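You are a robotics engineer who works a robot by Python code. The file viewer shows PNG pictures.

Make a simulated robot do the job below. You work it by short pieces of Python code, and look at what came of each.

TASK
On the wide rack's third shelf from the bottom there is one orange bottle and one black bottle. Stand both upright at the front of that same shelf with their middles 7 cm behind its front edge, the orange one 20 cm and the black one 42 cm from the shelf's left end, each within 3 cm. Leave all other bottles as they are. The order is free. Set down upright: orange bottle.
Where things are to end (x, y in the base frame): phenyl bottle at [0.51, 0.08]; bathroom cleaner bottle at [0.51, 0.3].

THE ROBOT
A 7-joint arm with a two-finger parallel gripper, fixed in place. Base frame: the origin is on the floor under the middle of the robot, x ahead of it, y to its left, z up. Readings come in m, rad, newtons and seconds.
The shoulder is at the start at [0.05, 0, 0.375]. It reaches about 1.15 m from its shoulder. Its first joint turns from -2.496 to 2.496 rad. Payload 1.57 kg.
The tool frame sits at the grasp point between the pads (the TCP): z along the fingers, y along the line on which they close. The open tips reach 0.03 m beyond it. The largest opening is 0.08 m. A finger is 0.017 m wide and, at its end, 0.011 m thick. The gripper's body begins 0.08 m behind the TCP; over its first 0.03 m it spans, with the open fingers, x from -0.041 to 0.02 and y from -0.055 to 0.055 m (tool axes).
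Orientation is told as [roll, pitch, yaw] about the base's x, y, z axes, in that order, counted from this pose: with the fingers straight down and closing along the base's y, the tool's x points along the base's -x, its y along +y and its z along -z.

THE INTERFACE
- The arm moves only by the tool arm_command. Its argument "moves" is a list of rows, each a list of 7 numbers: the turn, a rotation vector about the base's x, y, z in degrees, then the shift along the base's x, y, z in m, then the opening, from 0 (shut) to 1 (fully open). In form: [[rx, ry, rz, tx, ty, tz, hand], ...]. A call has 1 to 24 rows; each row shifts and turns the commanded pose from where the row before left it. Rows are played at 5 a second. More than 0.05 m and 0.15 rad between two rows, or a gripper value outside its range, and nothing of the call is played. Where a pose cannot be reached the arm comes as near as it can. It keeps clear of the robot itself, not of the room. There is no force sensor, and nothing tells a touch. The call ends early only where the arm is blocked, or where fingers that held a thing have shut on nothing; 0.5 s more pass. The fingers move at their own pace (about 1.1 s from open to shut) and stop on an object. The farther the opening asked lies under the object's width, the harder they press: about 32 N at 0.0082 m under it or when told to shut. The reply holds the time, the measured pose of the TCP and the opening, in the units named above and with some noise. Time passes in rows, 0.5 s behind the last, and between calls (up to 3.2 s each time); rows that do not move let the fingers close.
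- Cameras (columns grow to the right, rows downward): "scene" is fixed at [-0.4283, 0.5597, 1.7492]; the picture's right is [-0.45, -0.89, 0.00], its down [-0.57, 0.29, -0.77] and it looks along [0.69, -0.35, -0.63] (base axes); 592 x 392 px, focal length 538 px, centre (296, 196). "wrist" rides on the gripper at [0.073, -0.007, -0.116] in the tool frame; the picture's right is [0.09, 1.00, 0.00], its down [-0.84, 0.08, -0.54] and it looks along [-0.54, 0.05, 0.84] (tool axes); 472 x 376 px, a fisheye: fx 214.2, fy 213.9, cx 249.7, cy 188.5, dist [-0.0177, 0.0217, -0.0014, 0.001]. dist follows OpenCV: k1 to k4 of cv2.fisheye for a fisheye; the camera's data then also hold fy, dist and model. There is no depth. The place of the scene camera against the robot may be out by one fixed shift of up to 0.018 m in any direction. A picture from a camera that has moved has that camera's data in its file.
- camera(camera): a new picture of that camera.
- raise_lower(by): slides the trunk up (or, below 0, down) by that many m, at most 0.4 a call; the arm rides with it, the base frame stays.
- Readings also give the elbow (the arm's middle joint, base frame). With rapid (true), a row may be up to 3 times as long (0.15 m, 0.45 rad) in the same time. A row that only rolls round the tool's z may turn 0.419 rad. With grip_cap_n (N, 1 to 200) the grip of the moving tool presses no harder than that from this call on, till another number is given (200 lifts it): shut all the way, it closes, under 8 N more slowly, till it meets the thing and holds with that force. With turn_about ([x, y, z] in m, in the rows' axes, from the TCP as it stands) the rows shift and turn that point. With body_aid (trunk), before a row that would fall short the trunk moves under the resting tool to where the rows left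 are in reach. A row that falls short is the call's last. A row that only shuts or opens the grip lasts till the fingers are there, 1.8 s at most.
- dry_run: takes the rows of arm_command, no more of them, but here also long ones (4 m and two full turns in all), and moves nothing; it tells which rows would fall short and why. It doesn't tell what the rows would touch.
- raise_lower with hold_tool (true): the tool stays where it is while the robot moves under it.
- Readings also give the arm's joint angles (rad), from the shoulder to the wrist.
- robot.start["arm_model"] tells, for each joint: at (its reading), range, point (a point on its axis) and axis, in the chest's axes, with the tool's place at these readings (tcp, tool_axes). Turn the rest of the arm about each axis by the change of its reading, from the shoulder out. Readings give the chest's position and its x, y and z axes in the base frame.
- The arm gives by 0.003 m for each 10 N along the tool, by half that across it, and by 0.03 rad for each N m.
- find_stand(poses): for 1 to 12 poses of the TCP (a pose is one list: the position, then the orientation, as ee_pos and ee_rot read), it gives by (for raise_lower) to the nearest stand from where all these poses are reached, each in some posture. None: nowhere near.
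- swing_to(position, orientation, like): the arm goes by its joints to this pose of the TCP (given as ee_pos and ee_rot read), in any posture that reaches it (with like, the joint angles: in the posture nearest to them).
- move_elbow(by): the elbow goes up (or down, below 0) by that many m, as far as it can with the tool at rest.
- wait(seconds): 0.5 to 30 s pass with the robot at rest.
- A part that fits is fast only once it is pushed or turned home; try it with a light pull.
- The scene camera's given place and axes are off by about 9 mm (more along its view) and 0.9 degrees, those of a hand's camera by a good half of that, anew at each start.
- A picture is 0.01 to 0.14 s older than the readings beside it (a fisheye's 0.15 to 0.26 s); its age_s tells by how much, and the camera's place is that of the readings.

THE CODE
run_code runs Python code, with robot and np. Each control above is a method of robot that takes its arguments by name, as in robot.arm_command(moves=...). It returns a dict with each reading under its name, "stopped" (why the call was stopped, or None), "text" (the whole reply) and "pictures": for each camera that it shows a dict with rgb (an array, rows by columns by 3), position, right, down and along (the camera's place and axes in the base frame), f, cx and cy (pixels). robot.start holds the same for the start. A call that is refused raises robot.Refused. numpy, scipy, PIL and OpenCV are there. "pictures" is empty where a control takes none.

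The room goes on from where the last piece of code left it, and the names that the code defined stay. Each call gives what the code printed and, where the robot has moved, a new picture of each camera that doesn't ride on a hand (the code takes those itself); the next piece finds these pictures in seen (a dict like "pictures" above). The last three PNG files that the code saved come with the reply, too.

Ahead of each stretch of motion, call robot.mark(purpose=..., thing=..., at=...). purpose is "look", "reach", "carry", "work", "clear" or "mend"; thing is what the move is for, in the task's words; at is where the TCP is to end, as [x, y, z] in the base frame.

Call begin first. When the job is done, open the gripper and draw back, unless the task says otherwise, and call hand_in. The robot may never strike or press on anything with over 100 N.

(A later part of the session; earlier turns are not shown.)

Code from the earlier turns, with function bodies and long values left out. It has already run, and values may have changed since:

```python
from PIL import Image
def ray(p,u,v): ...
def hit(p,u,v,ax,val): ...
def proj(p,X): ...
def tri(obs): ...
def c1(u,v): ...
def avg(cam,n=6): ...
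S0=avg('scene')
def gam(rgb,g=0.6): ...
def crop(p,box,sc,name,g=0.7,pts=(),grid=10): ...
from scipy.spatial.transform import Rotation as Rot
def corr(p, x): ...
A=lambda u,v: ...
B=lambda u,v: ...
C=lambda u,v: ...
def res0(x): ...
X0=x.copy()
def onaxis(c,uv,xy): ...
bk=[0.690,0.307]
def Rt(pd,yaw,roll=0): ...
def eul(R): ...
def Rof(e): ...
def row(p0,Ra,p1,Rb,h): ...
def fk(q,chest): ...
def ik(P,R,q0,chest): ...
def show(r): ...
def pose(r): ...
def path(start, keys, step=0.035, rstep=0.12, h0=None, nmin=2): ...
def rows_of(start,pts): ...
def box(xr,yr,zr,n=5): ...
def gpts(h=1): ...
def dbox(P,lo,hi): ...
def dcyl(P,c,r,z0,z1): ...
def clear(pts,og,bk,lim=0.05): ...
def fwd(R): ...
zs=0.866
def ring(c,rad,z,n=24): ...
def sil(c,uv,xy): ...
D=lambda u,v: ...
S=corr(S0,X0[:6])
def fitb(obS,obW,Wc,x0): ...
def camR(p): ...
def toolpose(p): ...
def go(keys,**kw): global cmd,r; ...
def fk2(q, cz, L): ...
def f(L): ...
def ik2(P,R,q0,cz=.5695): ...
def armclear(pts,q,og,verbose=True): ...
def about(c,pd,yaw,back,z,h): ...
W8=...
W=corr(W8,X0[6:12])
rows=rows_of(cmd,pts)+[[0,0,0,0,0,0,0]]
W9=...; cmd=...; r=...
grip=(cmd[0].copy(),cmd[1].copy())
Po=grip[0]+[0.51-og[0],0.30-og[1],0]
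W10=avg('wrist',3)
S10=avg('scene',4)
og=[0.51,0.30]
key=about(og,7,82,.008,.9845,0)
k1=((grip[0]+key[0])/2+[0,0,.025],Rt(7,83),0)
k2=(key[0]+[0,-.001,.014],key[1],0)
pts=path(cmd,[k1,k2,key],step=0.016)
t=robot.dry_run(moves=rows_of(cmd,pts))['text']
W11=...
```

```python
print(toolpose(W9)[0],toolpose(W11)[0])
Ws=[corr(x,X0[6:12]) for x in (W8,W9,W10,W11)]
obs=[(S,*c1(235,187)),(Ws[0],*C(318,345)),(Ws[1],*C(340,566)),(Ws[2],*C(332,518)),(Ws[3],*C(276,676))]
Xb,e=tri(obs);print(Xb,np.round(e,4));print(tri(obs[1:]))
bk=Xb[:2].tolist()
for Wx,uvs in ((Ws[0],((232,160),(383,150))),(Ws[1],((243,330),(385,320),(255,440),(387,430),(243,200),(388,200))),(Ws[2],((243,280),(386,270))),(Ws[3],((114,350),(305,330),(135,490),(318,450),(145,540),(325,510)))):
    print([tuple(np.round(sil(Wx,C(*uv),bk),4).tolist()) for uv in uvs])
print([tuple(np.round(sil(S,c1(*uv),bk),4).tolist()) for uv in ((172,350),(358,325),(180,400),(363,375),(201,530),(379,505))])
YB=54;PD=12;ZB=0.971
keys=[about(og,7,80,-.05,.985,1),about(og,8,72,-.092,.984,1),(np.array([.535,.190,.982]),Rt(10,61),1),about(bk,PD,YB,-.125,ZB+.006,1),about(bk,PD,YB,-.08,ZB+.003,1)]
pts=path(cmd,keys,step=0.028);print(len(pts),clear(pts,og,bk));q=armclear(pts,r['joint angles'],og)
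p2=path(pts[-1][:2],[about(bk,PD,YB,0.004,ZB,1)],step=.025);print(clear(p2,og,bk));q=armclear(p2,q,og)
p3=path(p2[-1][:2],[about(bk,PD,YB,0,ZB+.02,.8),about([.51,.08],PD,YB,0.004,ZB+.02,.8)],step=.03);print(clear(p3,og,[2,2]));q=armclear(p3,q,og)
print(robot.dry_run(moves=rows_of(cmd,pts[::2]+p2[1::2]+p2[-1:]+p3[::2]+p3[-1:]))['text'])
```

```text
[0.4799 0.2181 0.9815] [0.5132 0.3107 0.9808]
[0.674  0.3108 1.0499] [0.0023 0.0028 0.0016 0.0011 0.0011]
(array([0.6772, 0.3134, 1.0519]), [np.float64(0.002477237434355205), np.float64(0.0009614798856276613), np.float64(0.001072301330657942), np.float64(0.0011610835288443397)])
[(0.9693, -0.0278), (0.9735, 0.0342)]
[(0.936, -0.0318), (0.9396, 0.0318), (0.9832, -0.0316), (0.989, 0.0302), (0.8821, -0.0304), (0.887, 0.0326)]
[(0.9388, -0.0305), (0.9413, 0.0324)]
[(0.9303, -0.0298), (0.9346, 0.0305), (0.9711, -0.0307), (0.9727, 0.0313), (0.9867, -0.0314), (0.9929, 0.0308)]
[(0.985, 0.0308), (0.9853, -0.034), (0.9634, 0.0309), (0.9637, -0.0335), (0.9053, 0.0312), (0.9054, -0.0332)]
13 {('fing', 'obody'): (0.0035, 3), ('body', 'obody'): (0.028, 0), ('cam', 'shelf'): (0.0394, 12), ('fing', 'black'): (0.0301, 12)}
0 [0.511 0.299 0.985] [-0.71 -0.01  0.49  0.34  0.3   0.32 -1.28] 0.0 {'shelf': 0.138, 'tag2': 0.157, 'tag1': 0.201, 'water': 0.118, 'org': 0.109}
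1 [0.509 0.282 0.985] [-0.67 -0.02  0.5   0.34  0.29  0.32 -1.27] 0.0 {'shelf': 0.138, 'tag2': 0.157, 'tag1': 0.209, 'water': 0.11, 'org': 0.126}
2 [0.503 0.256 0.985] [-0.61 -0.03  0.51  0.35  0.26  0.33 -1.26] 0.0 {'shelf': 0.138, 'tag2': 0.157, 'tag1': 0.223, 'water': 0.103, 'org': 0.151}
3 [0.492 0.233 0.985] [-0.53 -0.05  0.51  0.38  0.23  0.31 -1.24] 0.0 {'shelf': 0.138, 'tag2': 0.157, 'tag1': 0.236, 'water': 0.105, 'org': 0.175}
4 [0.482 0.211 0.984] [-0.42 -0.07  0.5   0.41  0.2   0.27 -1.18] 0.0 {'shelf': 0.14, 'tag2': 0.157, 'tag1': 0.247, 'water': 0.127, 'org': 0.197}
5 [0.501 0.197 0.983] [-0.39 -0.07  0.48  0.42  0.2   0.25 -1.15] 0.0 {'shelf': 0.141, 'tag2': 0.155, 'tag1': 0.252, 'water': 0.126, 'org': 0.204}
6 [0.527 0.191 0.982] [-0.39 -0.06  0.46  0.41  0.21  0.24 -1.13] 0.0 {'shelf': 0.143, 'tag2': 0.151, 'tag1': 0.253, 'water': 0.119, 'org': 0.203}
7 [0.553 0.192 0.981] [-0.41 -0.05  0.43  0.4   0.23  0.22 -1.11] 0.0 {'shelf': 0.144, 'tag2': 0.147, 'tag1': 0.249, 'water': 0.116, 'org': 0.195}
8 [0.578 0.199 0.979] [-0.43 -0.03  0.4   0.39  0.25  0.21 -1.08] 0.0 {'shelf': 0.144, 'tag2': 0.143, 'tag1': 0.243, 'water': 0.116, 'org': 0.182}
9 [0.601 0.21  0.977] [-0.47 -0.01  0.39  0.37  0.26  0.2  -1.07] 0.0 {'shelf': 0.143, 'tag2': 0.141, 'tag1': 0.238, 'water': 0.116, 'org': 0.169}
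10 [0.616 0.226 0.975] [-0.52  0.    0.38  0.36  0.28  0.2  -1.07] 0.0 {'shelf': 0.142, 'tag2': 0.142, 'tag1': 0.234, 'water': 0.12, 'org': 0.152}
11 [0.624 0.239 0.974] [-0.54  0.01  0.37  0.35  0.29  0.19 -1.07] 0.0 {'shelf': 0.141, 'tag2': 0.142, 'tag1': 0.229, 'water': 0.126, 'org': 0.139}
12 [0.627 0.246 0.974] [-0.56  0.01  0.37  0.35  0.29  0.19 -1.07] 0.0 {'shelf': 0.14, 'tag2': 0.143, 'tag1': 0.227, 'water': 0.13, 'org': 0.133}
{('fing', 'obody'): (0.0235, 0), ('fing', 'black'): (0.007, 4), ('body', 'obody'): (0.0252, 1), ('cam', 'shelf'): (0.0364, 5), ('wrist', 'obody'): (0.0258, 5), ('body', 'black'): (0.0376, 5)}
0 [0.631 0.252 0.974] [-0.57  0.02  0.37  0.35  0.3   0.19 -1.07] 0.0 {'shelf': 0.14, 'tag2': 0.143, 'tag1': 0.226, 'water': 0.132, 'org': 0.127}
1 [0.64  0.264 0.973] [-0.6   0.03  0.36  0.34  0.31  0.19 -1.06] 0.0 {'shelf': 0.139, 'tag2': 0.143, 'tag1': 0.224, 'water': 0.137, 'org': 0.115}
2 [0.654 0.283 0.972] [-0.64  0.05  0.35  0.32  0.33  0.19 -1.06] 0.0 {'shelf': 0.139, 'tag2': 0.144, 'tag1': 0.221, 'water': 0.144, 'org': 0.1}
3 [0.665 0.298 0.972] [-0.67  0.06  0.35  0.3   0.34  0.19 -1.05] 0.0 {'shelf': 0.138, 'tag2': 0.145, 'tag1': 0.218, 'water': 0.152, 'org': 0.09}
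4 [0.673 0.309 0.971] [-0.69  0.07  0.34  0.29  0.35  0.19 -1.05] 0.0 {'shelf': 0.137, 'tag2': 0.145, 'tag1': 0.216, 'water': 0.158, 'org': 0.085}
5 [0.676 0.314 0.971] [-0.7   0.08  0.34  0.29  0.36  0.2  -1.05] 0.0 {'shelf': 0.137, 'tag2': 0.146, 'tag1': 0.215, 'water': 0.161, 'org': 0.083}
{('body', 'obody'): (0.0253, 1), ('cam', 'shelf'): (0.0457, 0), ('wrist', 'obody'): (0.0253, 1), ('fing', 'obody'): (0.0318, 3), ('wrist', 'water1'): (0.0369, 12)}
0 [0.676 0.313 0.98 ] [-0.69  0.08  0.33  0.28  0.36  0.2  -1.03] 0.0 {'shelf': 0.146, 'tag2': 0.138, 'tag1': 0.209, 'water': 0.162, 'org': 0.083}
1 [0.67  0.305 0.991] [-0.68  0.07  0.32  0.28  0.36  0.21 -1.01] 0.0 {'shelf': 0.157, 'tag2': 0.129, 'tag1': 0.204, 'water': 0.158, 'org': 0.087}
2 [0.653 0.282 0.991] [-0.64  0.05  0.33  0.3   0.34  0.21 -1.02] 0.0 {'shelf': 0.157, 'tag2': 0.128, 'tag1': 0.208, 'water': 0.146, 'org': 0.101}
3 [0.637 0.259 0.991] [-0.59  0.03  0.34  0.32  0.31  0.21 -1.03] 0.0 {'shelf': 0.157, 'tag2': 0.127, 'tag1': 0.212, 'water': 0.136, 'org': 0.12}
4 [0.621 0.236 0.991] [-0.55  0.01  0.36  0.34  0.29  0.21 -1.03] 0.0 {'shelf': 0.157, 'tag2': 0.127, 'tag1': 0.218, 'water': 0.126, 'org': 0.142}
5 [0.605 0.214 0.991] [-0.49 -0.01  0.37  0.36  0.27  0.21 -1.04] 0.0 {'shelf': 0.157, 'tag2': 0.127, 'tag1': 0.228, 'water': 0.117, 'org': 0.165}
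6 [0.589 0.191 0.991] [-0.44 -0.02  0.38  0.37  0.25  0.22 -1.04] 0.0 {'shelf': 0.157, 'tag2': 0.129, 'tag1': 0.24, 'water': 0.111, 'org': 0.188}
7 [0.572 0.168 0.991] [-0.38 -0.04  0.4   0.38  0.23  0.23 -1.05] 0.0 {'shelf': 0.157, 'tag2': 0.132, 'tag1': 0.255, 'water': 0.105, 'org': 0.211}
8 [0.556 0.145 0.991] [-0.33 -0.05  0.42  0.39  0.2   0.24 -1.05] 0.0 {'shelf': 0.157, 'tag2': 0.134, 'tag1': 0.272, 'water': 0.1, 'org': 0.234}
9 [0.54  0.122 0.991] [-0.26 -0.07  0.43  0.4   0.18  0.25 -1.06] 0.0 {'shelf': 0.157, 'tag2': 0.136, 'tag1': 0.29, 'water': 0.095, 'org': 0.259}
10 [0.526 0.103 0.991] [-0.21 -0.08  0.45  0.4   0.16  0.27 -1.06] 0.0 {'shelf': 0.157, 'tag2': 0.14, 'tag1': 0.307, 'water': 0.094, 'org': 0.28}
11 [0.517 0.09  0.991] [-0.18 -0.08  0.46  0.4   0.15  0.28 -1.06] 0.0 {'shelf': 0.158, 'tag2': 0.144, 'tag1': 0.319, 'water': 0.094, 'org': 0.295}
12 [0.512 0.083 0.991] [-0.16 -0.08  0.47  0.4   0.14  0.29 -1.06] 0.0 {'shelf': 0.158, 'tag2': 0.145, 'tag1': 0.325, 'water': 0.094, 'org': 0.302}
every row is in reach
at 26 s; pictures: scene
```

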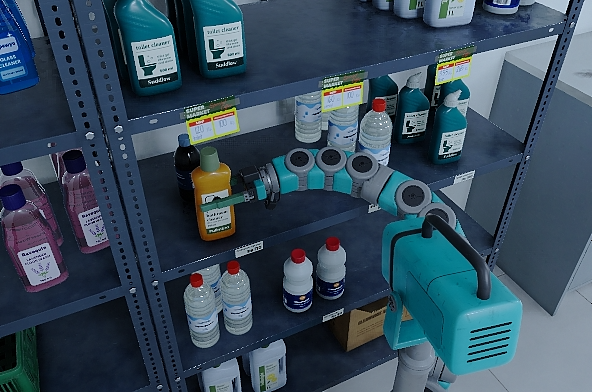

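```python
YB=54;PD=15;ZB=0.961
def oclear(pts,yaw=82):
    Rz=Rot.from_euler('z',yaw-90,degrees=True).as_matrix()
    return [round(float(min(dbox((G@R.T+P-[*og,0])@Rz,[-.026,-.044,zs],[.026,.044,zs+.2]).min() for G in gpts(h).values())),3) for P,R,h in pts]
kb=about(og,7,82,-.094,.984,1)
keys=[about(og,7,82,-.05,.985,1),(kb[0]+[.003,0,0],Rt(8,75),1),(np.array([.54,.190,.98]),Rt(11,63),1),about(bk,PD,YB,-.125,ZB+.01,1),about(bk,PD,YB,-.08,ZB+.005,1)]
pts=path(cmd,keys,step=0.028);oc=oclear(pts);print(oc,clear(pts,[2,2],bk));q=armclear(pts[2:7],r['joint angles'],og)
rows=[[0,0,0,0,0,0,1]]+rows_of(cmd,pts)
t=robot.dry_run(moves=rows)['text'];print(t)
if t.startswith('every row') and min(oc)>0.009:
    robot.mark(purpose='clear',thing='orange bottle',at=cmd[0].tolist())
    r=robot.arm_command(moves=rows[:1]);show(r)
    robot.mark(purpose='reach',thing='black bottle',at=[*bk,ZB])
    go(keys,step=0.028)
    W12=avg('wrist',4);S12=avg('scene',4)
    crop(corr(W12,X0[6:12]),(0,0,472,376),3,'c3.png',grid=20,pts=ring(bk,.0315,.96)+ring(bk,.0315,.89)+ring(bk,.014,1.05,12))
    crop(corr(S12,X0[:6]),(150,60,480,330),4,'c1.png',grid=20,pts=[[*og,1.105]])
```

```text
[0.014, 0.013, 0.014, 0.011, 0.017, 0.017, 0.011, 0.018, 0.026, 0.03, 0.027, 0.026] {('cam', 'shelf'): (0.0378, 11), ('wrist', 'water1'): (0.0478, 5), ('fing', 'black'): (0.03, 11)}
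0 [0.503 0.254 0.985] [-0.62 -0.03  0.51  0.34  0.26  0.35 -1.27] 0.0001 {'shelf': 0.138, 'tag2': 0.158, 'tag1': 0.226, 'water': 0.095, 'org': 0.155}
1 [0.501 0.227 0.985] [-0.56 -0.04  0.52  0.35  0.23  0.34 -1.26] 0.0 {'shelf': 0.138, 'tag2': 0.157, 'tag1': 0.242, 'water': 0.087, 'org': 0.181}
2 [0.501 0.203 0.984] [-0.46 -0.06  0.51  0.38  0.2   0.31 -1.21] 0.0 {'shelf': 0.14, 'tag2': 0.155, 'tag1': 0.254, 'water': 0.099, 'org': 0.202}
3 [0.522 0.193 0.982] [-0.43 -0.05  0.48  0.39  0.2   0.28 -1.16] 0.0 {'shelf': 0.142, 'tag2': 0.151, 'tag1': 0.256, 'water': 0.104, 'org': 0.205}
4 [0.549 0.191 0.979] [-0.42 -0.04  0.44  0.39  0.22  0.25 -1.12] 0.0 {'shelf': 0.144, 'tag2': 0.145, 'tag1': 0.252, 'water': 0.107, 'org': 0.199}
every row is in reach
{'stopped': None, 'time_s': 26.8, 'ee_pos': [0.5119, 0.3083, 0.9847], 'ee_rot': [0.035, -1.444, 1.4], 'width': 0.08, 'joint angles': [-0.724, -0.01, 0.482, 0.337, 0.311, 0.314, -1.272], 'elbow': [0.2875, -0.091, 0.9868], 'chest position': [0.0005, -0.0003, 0.5694]}
{'stopped': None, 'time_s': 29.6, 'ee_pos': [0.6273, 0.2469, 0.963], 'ee_rot': [0.013, -1.302, 0.941], 'width': 0.08, 'joint angles': [-0.545, 0.021, 0.347, 0.344, 0.272, 0.213, -1.016], 'elbow': [0.2739, -0.0705, 1.0225], 'chest position': [0.0005, -0.0002, 0.5694]}
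dev [ 0.0004  0.0008 -0.003 ] [-0.0116  0.007   0.0004]
at 30 s; pictures: scene, c3.png, c1.png
```

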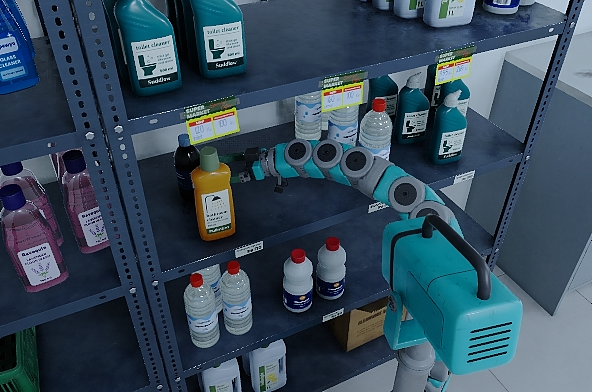

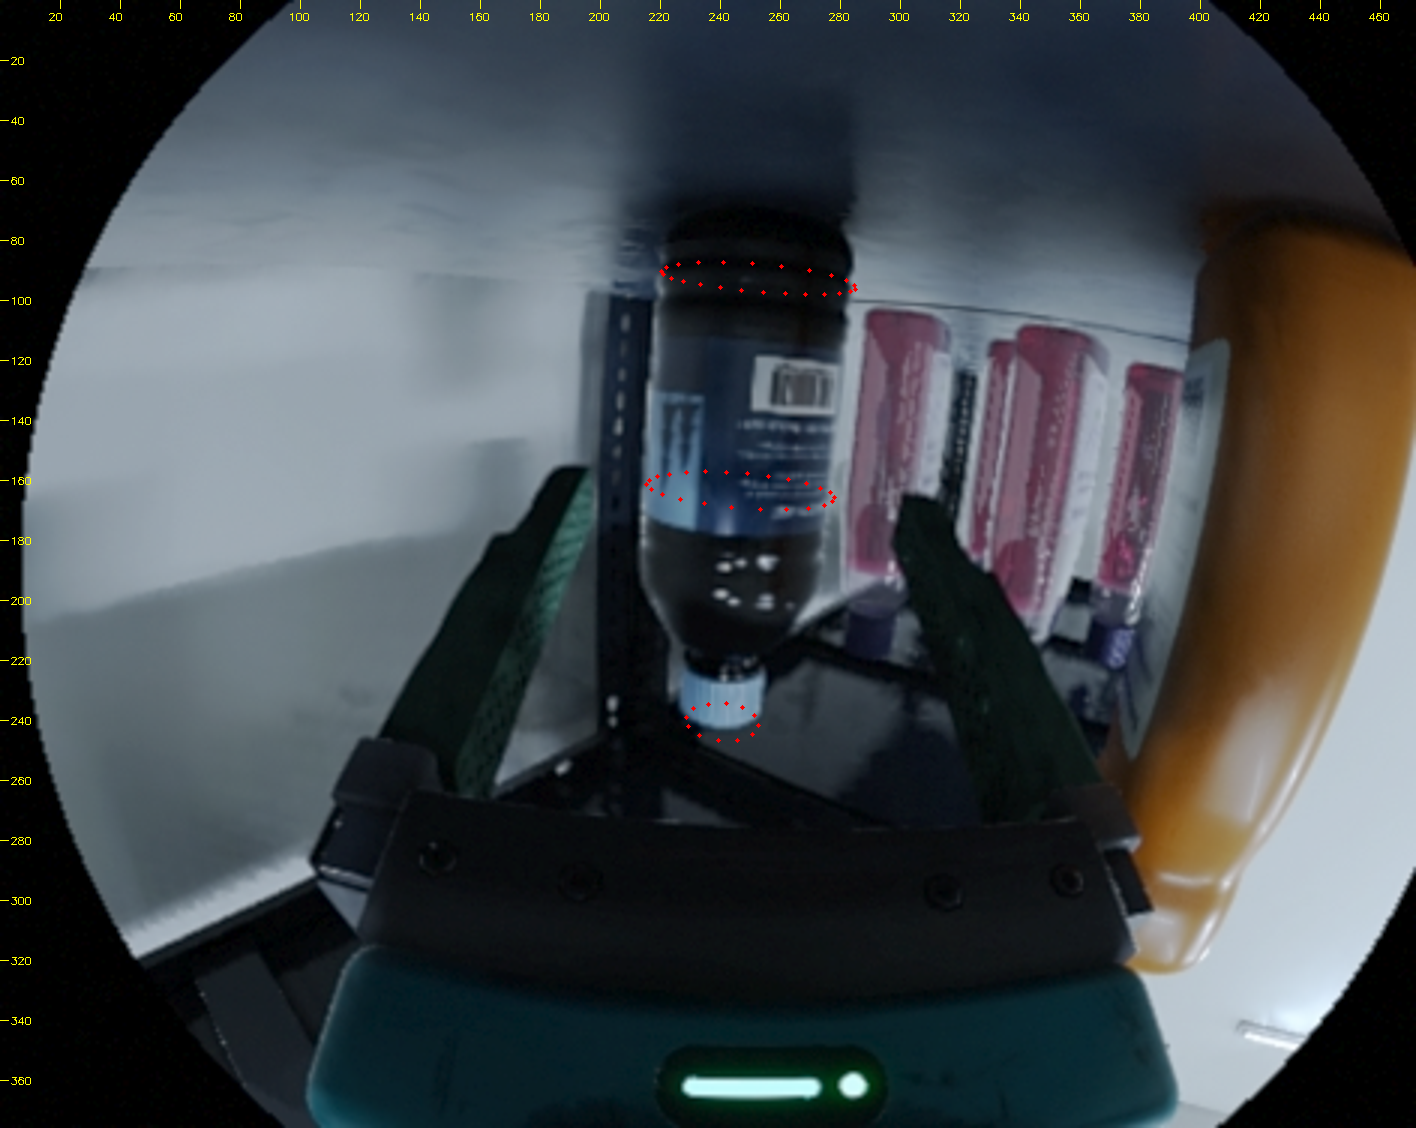

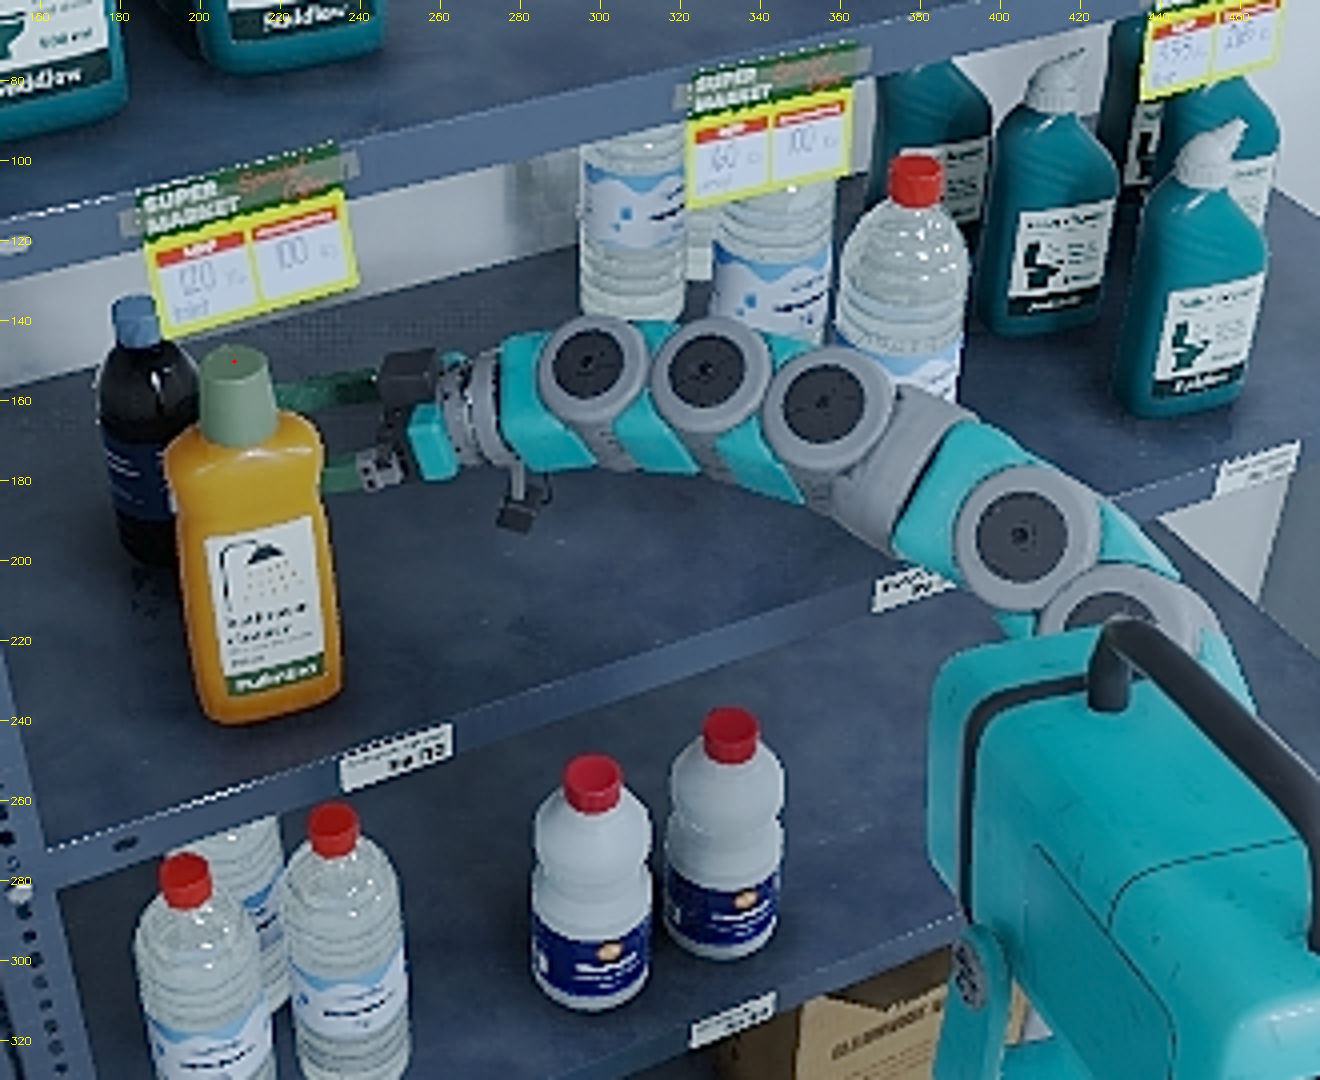

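```python
W=corr(W12,X0[6:12])
Xb,e=tri(obs+[(W,*C(722,711))]);print(Xb,np.round(e,4))
bk=[0.6765,0.3135]
print([tuple(np.round(sil(W,C(*uv),bk),4).tolist()) for uv in ((648,480),(832,490),(642,560),(824,570))])
key=about(bk,PD,YB,0.005,ZB,1)
pts=path(cmd,[key],step=.022);print(oclear(pts),clear(pts,[2,2],bk))
robot.mark(purpose='reach',thing='black bottle',at=key[0].tolist())
r=robot.arm_command(moves=rows_of(cmd,pts)+[[0,0,0,0,0,0,0]]);show(r);cmd=pts[-1][:2]
P_,R_=pose(r);print('dev',P_-cmd[0],Rot.from_matrix(cmd[1].T@R_).as_rotvec())
W13=avg('wrist',4);S13=avg('scene',4)
crop(corr(W13,X0[6:12]),(0,0,472,376),3,'c3.png',grid=20,pts=ring(bk,.0315,.96)+ring(bk,.0315,.89))
crop(corr(S13,X0[:6]),(150,60,480,330),4,'c1.png',grid=20,pts=[[*og,1.105]])
```

```text
[0.6746 0.3113 1.0494] [0.002  0.0033 0.002  0.001  0.0009 0.0031]
[(0.9594, -0.0311), (0.9578, 0.0314), (0.9876, -0.0319), (0.986, 0.0319)]
[0.026, 0.026, 0.028, 0.028, 0.028, 0.028, 0.029] {('fing', 'black'): (0.0068, 3), ('cam', 'shelf'): (0.0328, 6), ('body', 'black'): (0.033, 6)}
{'stopped': None, 'time_s': 32.5, 'ee_pos': [0.6794, 0.3189, 0.9593], 'ee_rot': [0.026, -1.306, 0.919], 'width': 0.0659, 'joint angles': [-0.682, 0.087, 0.314, 0.281, 0.337, 0.213, -0.983], 'elbow': [0.3225, 0.0038, 1.0142], 'chest position': [0.0006, -0.0001, 0.5694]}
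dev [-0.      0.0014 -0.0017] [-0.0033  0.0029  0.0061]
at 33 s; pictures: scene, c3.png, c1.png
```

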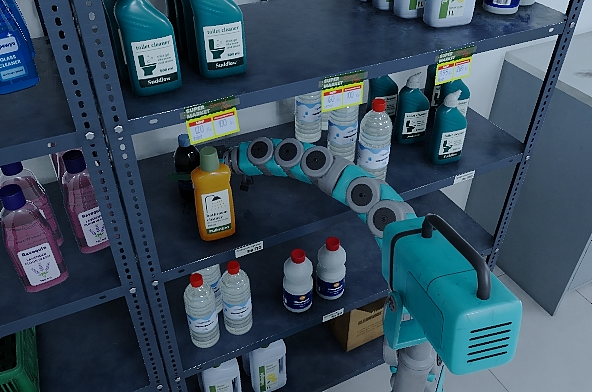

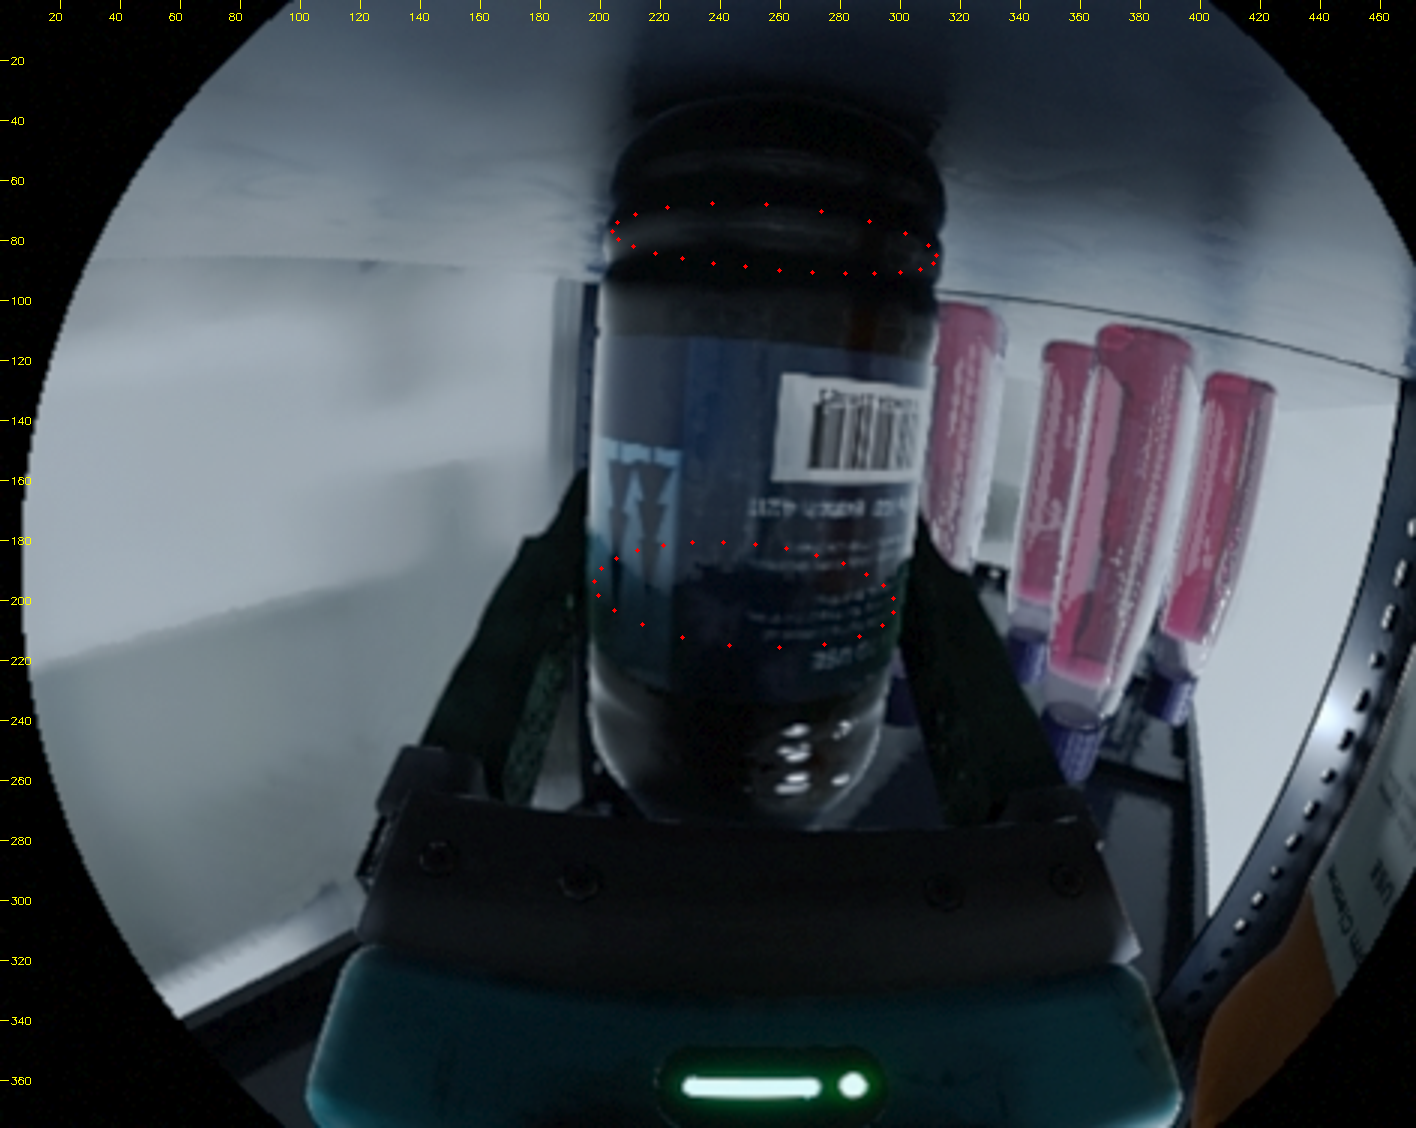

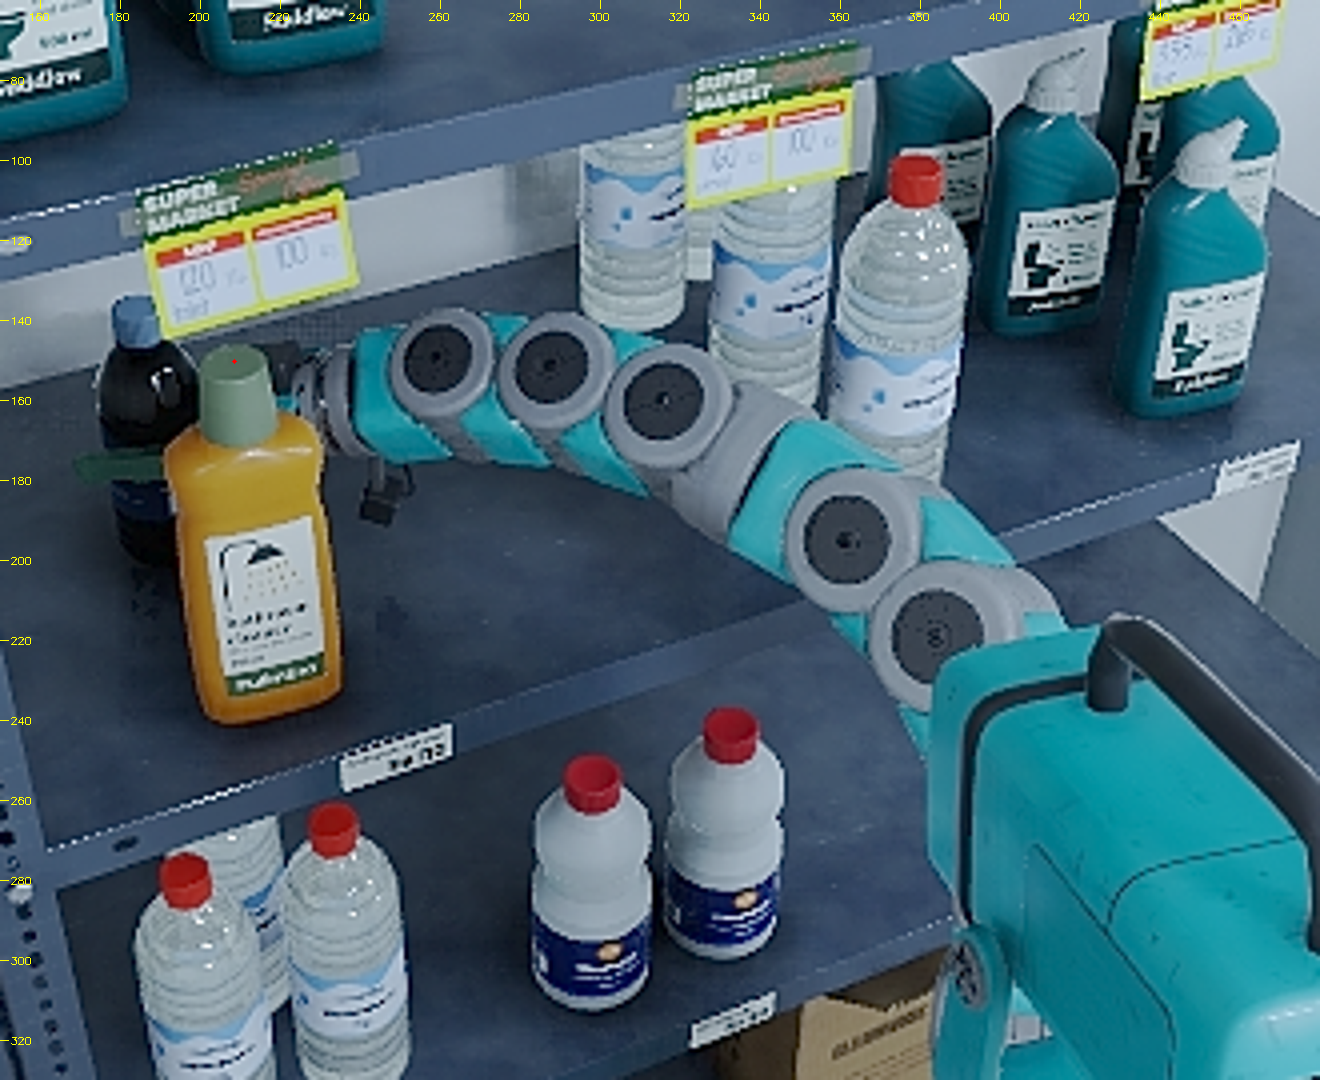

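```python
grip=(cmd[0].copy(),cmd[1].copy())
tb_=[0.51,0.08]
kend=about(tb_,PD,46,0.007,ZB-0.0005,0)
robot.mark(purpose='carry',thing='black bottle',at=kend[0].tolist())
go([(grip[0]+[0,0,0.025],grip[1],0)],step=0.015)
W14=avg('wrist',3);S14=avg('scene',4)
crop(corr(W14,X0[6:12]),(0,0,472,376),3,'c3.png',grid=20)
```

```text
{'stopped': None, 'time_s': 33.6, 'ee_pos': [0.6777, 0.3178, 0.9841], 'ee_rot': [0.016, -1.306, 0.929], 'width': 0.0659, 'joint angles': [-0.674, 0.093, 0.29, 0.258, 0.344, 0.236, -0.93], 'elbow': [0.32, 0.0111, 1.0251], 'chest position': [0.0014, 0.0016, 0.5697]}
dev [-0.0017  0.0003 -0.0019] [-0.003   0.003   0.0035]
at 34 s; pictures: scene, c3.png
```

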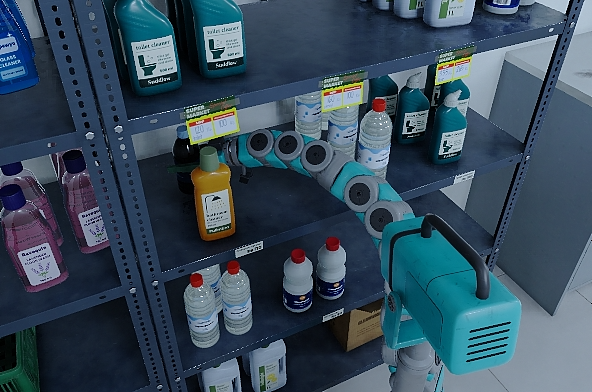

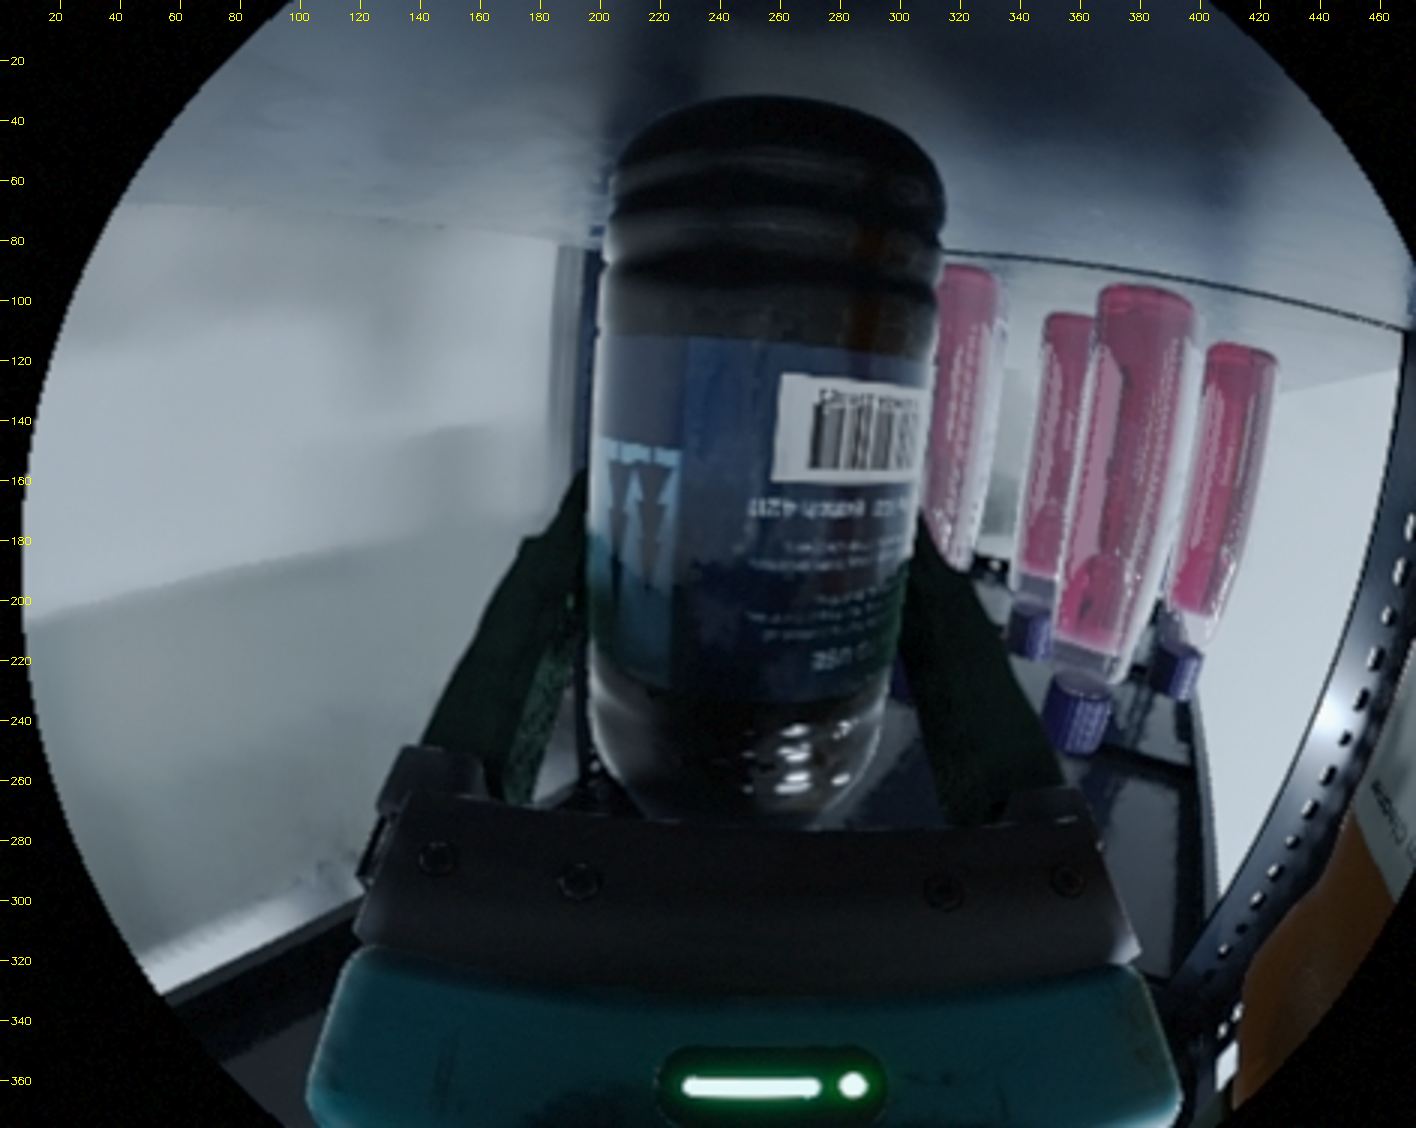

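```python
mid=(grip[0]+kend[0])/2+[0.003,-.003,.025]
keys=[(mid,Rt(PD,53),0),(kend[0]+[.012,.016,.023],Rt(PD,46.5),0),(kend[0]+[0,0,.011],kend[1],0),kend]
pts=path(cmd,keys,step=.024);print(len(pts),oclear([(a,b,.83) for a,b,c in pts]),clear(pts,[2,2],[2,2]))
kr=about(tb_,PD,46,-.075,ZB+.01,1);kr2=about(tb_,PD,42,-.14,ZB+.025,1)
p2=path(kend[:2],[kr,kr2],step=.028);print(clear(p2,og,tb_))
q=armclear(pts[::3]+p2[::2]+p2[-1:],r['joint angles'],og)
print(np.array(rows_of(cmd,pts))[-5:].round(4))
t=robot.dry_run(moves=rows_of(cmd,pts[::2]+pts[-1:]+p2))['text'];print(t)
if t.startswith('every row'):
    go(keys,step=.024)
    W15=avg('wrist',4);S15=avg('scene',4)
    crop(corr(W15,X0[6:12]),(0,0,472,376),3,'c3.png',grid=20,pts=ring(tb_,.033,.96)+ring(tb_,.033,.89))
    crop(corr(S15,X0[:6]),(150,60,480,330),4,'c1.png',grid=20,pts=[[*og,1.105],[*tb_,1.049]])
    print(toolpose(W13)[0],toolpose(W15)[0])
```

```text
15 [0.029, 0.03, 0.031, 0.032, 0.038, 0.038, 0.039, 0.044, 0.048, 0.059, 0.076, 0.095, 0.111, 0.116, 0.116] {('wrist', 'water1'): (0.05, 8), ('cam', 'shelf'): (0.0323, 14)}
{('fing', 'black'): (0.006, 1), ('body', 'black'): (0.0395, 0), ('cam', 'shelf'): (0.033, 0)}
0 [0.675 0.311 0.986] [-0.67  0.09  0.29  0.26  0.34  0.24 -0.94] 0.0 {'shelf': 0.16, 'tag2': 0.121, 'tag1': 0.198, 'water': 0.165, 'org': 0.084}
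1 [0.641 0.258 0.986] [-0.58  0.04  0.32  0.31  0.28  0.23 -0.97] 0.0 {'shelf': 0.16, 'tag2': 0.119, 'tag1': 0.212, 'water': 0.137, 'org': 0.12}
2 [0.601 0.199 0.986] [-0.46 -0.01  0.35  0.36  0.23  0.23 -0.98] 0.0 {'shelf': 0.16, 'tag2': 0.12, 'tag1': 0.233, 'water': 0.114, 'org': 0.176}
3 [0.559 0.142 0.985] [-0.3  -0.06  0.37  0.4   0.18  0.22 -0.95] 0.0 {'shelf': 0.159, 'tag2': 0.129, 'tag1': 0.265, 'water': 0.113, 'org': 0.229}
4 [0.518 0.09  0.978] [-0.12 -0.1   0.41  0.44  0.13  0.23 -0.94] 0.0 {'shelf': 0.155, 'tag2': 0.149, 'tag1': 0.309, 'water': 0.116, 'org': 0.283}
5 [0.509 0.078 0.961] [-0.06 -0.1   0.44  0.46  0.09  0.22 -0.97] 0.0 {'shelf': 0.14, 'tag2': 0.169, 'tag1': 0.328, 'water': 0.115, 'org': 0.296}
6 [0.48  0.047 0.966] [ 0.05 -0.12  0.48  0.46  0.06  0.26 -0.98] 0.0 {'shelf': 0.154, 'tag2': 0.175, 'tag1': 0.357, 'water': 0.122, 'org': 0.336}
7 [0.441 0.012 0.975] [ 0.17 -0.14  0.51  0.45  0.03  0.3  -0.97] 0.0 {'shelf': 0.182, 'tag2': 0.192, 'tag1': 0.39, 'water': 0.148, 'org': 0.381}
8 [ 0.412 -0.01   0.984] [ 0.26 -0.16  0.52  0.46  0.02  0.32 -0.93] 0.0 {'shelf': 0.21, 'tag2': 0.21, 'tag1': 0.412, 'water': 0.179, 'org': 0.41}
9 [ 0.406 -0.014  0.986] [ 0.28 -0.16  0.52  0.46  0.02  0.33 -0.93] 0.0 {'shelf': 0.216, 'tag2': 0.214, 'tag1': 0.416, 'water': 0.186, 'org': 0.416}
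[[ 0.     -0.     -1.5783 -0.0144 -0.0187 -0.0005  0.    ]
 [-0.      0.     -1.2302 -0.0143 -0.0188 -0.0009  0.    ]
 [-0.     -0.     -0.5419 -0.0116 -0.0154 -0.0053  0.    ]
 [-0.     -0.     -0.1286 -0.0034 -0.0045 -0.0112  0.    ]
 [ 0.      0.      0.      0.      0.     -0.0068  0.    ]]
every row is in reach
{'stopped': None, 'time_s': 37.1, 'ee_pos': [0.5139, 0.0852, 0.9601], 'ee_rot': [0.02, -1.306, 0.788], 'width': 0.0659, 'joint angles': [-0.07, -0.096, 0.431, 0.457, 0.129, 0.222, -0.988], 'elbow': [0.1214, -0.1748, 1.0113], 'chest position': [0.0001, 0.0005, 0.5695]}
dev [-0.001   0.0002 -0.0004] [-0.0057  0.003   0.0039]
[0.6806 0.318  0.9563] [0.5159 0.0856 0.9567]
at 37 s; pictures: scene, c3.png, c1.png
```

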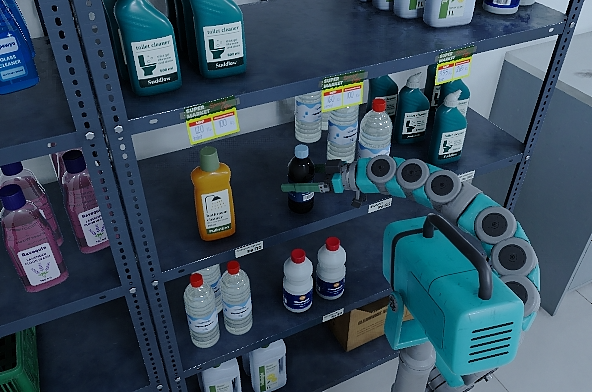

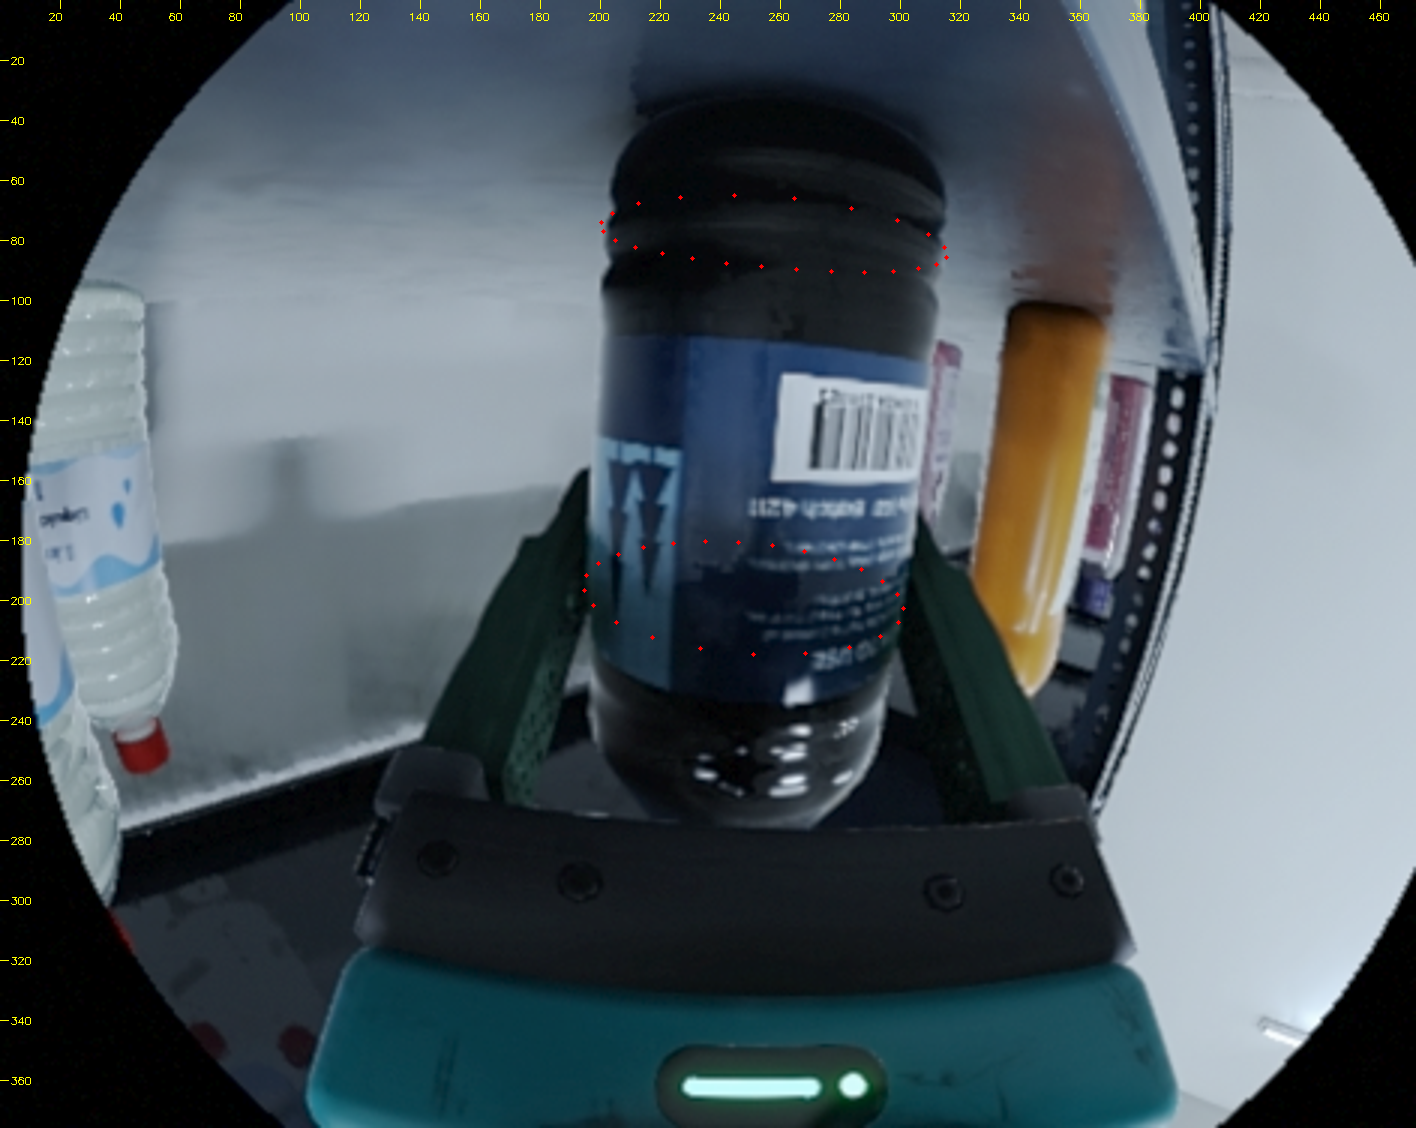

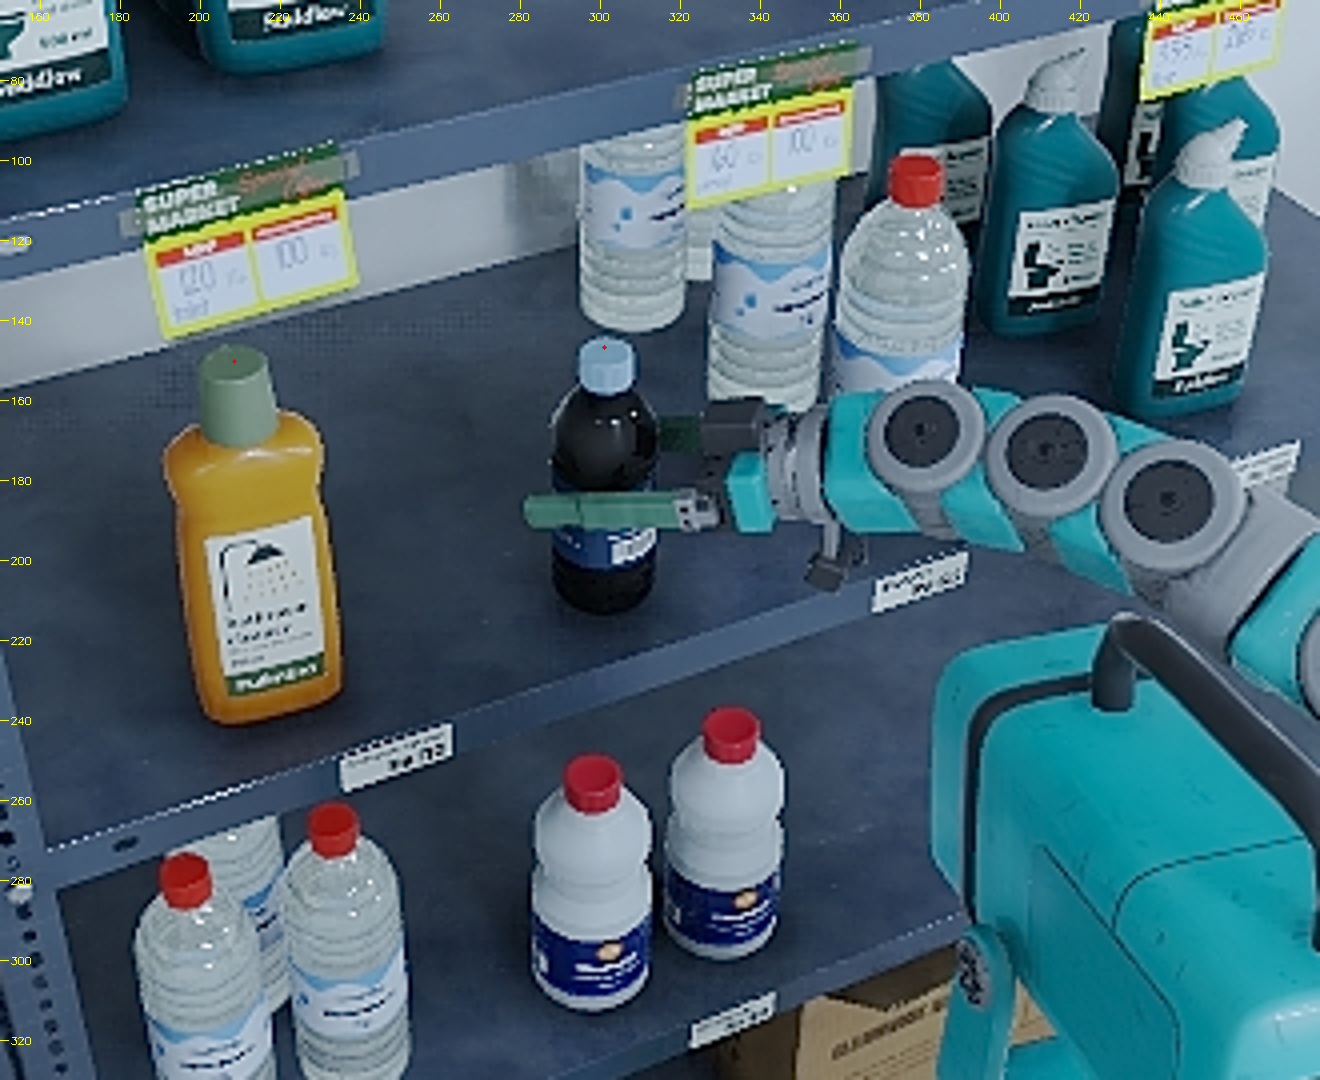

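```python
robot.mark(purpose='clear',thing='black bottle',at=kr2[0].tolist())
p2=path(cmd,[kr,kr2],step=.028)
r=robot.arm_command(moves=[[0,0,0,0,0,0,1]]+rows_of(cmd,p2));show(r);cmd=p2[-1][:2]
W16=avg('wrist',4);S16=avg('scene',6)
crop(corr(W16,X0[6:12]),(0,0,472,376),3,'c3.png',grid=20,pts=ring(tb_,.033,.96)+ring(tb_,.033,.89)+[[*og,1.105],[*og,zs],[*tb_,1.049]])
crop(corr(S16,X0[:6]),(120,60,450,330),4,'c1.png',grid=20,pts=[[*og,1.105],[*tb_,1.049],[.44,.5,zs],[.44,.3,zs],[.44,.08,zs]])
df=np.clip(np.abs(S16['rgb'].astype(int)-S0['rgb'].astype(int))*3,0,255).astype(np.uint8)
Image.fromarray(df).resize((1184,784)).save('df.png')
```

```text
{'stopped': None, 'time_s': 40.2, 'ee_pos': [0.404, -0.0123, 0.9839], 'ee_rot': [-0.017, -1.304, 0.761], 'width': 0.08, 'joint angles': [0.283, -0.159, 0.517, 0.456, 0.024, 0.33, -0.941], 'elbow': [-0.0069, -0.196, 0.9906], 'chest position': [-0.0006, 0.0005, 0.57]}
at 40 s; pictures: scene, c3.png, c1.png, df.png
```

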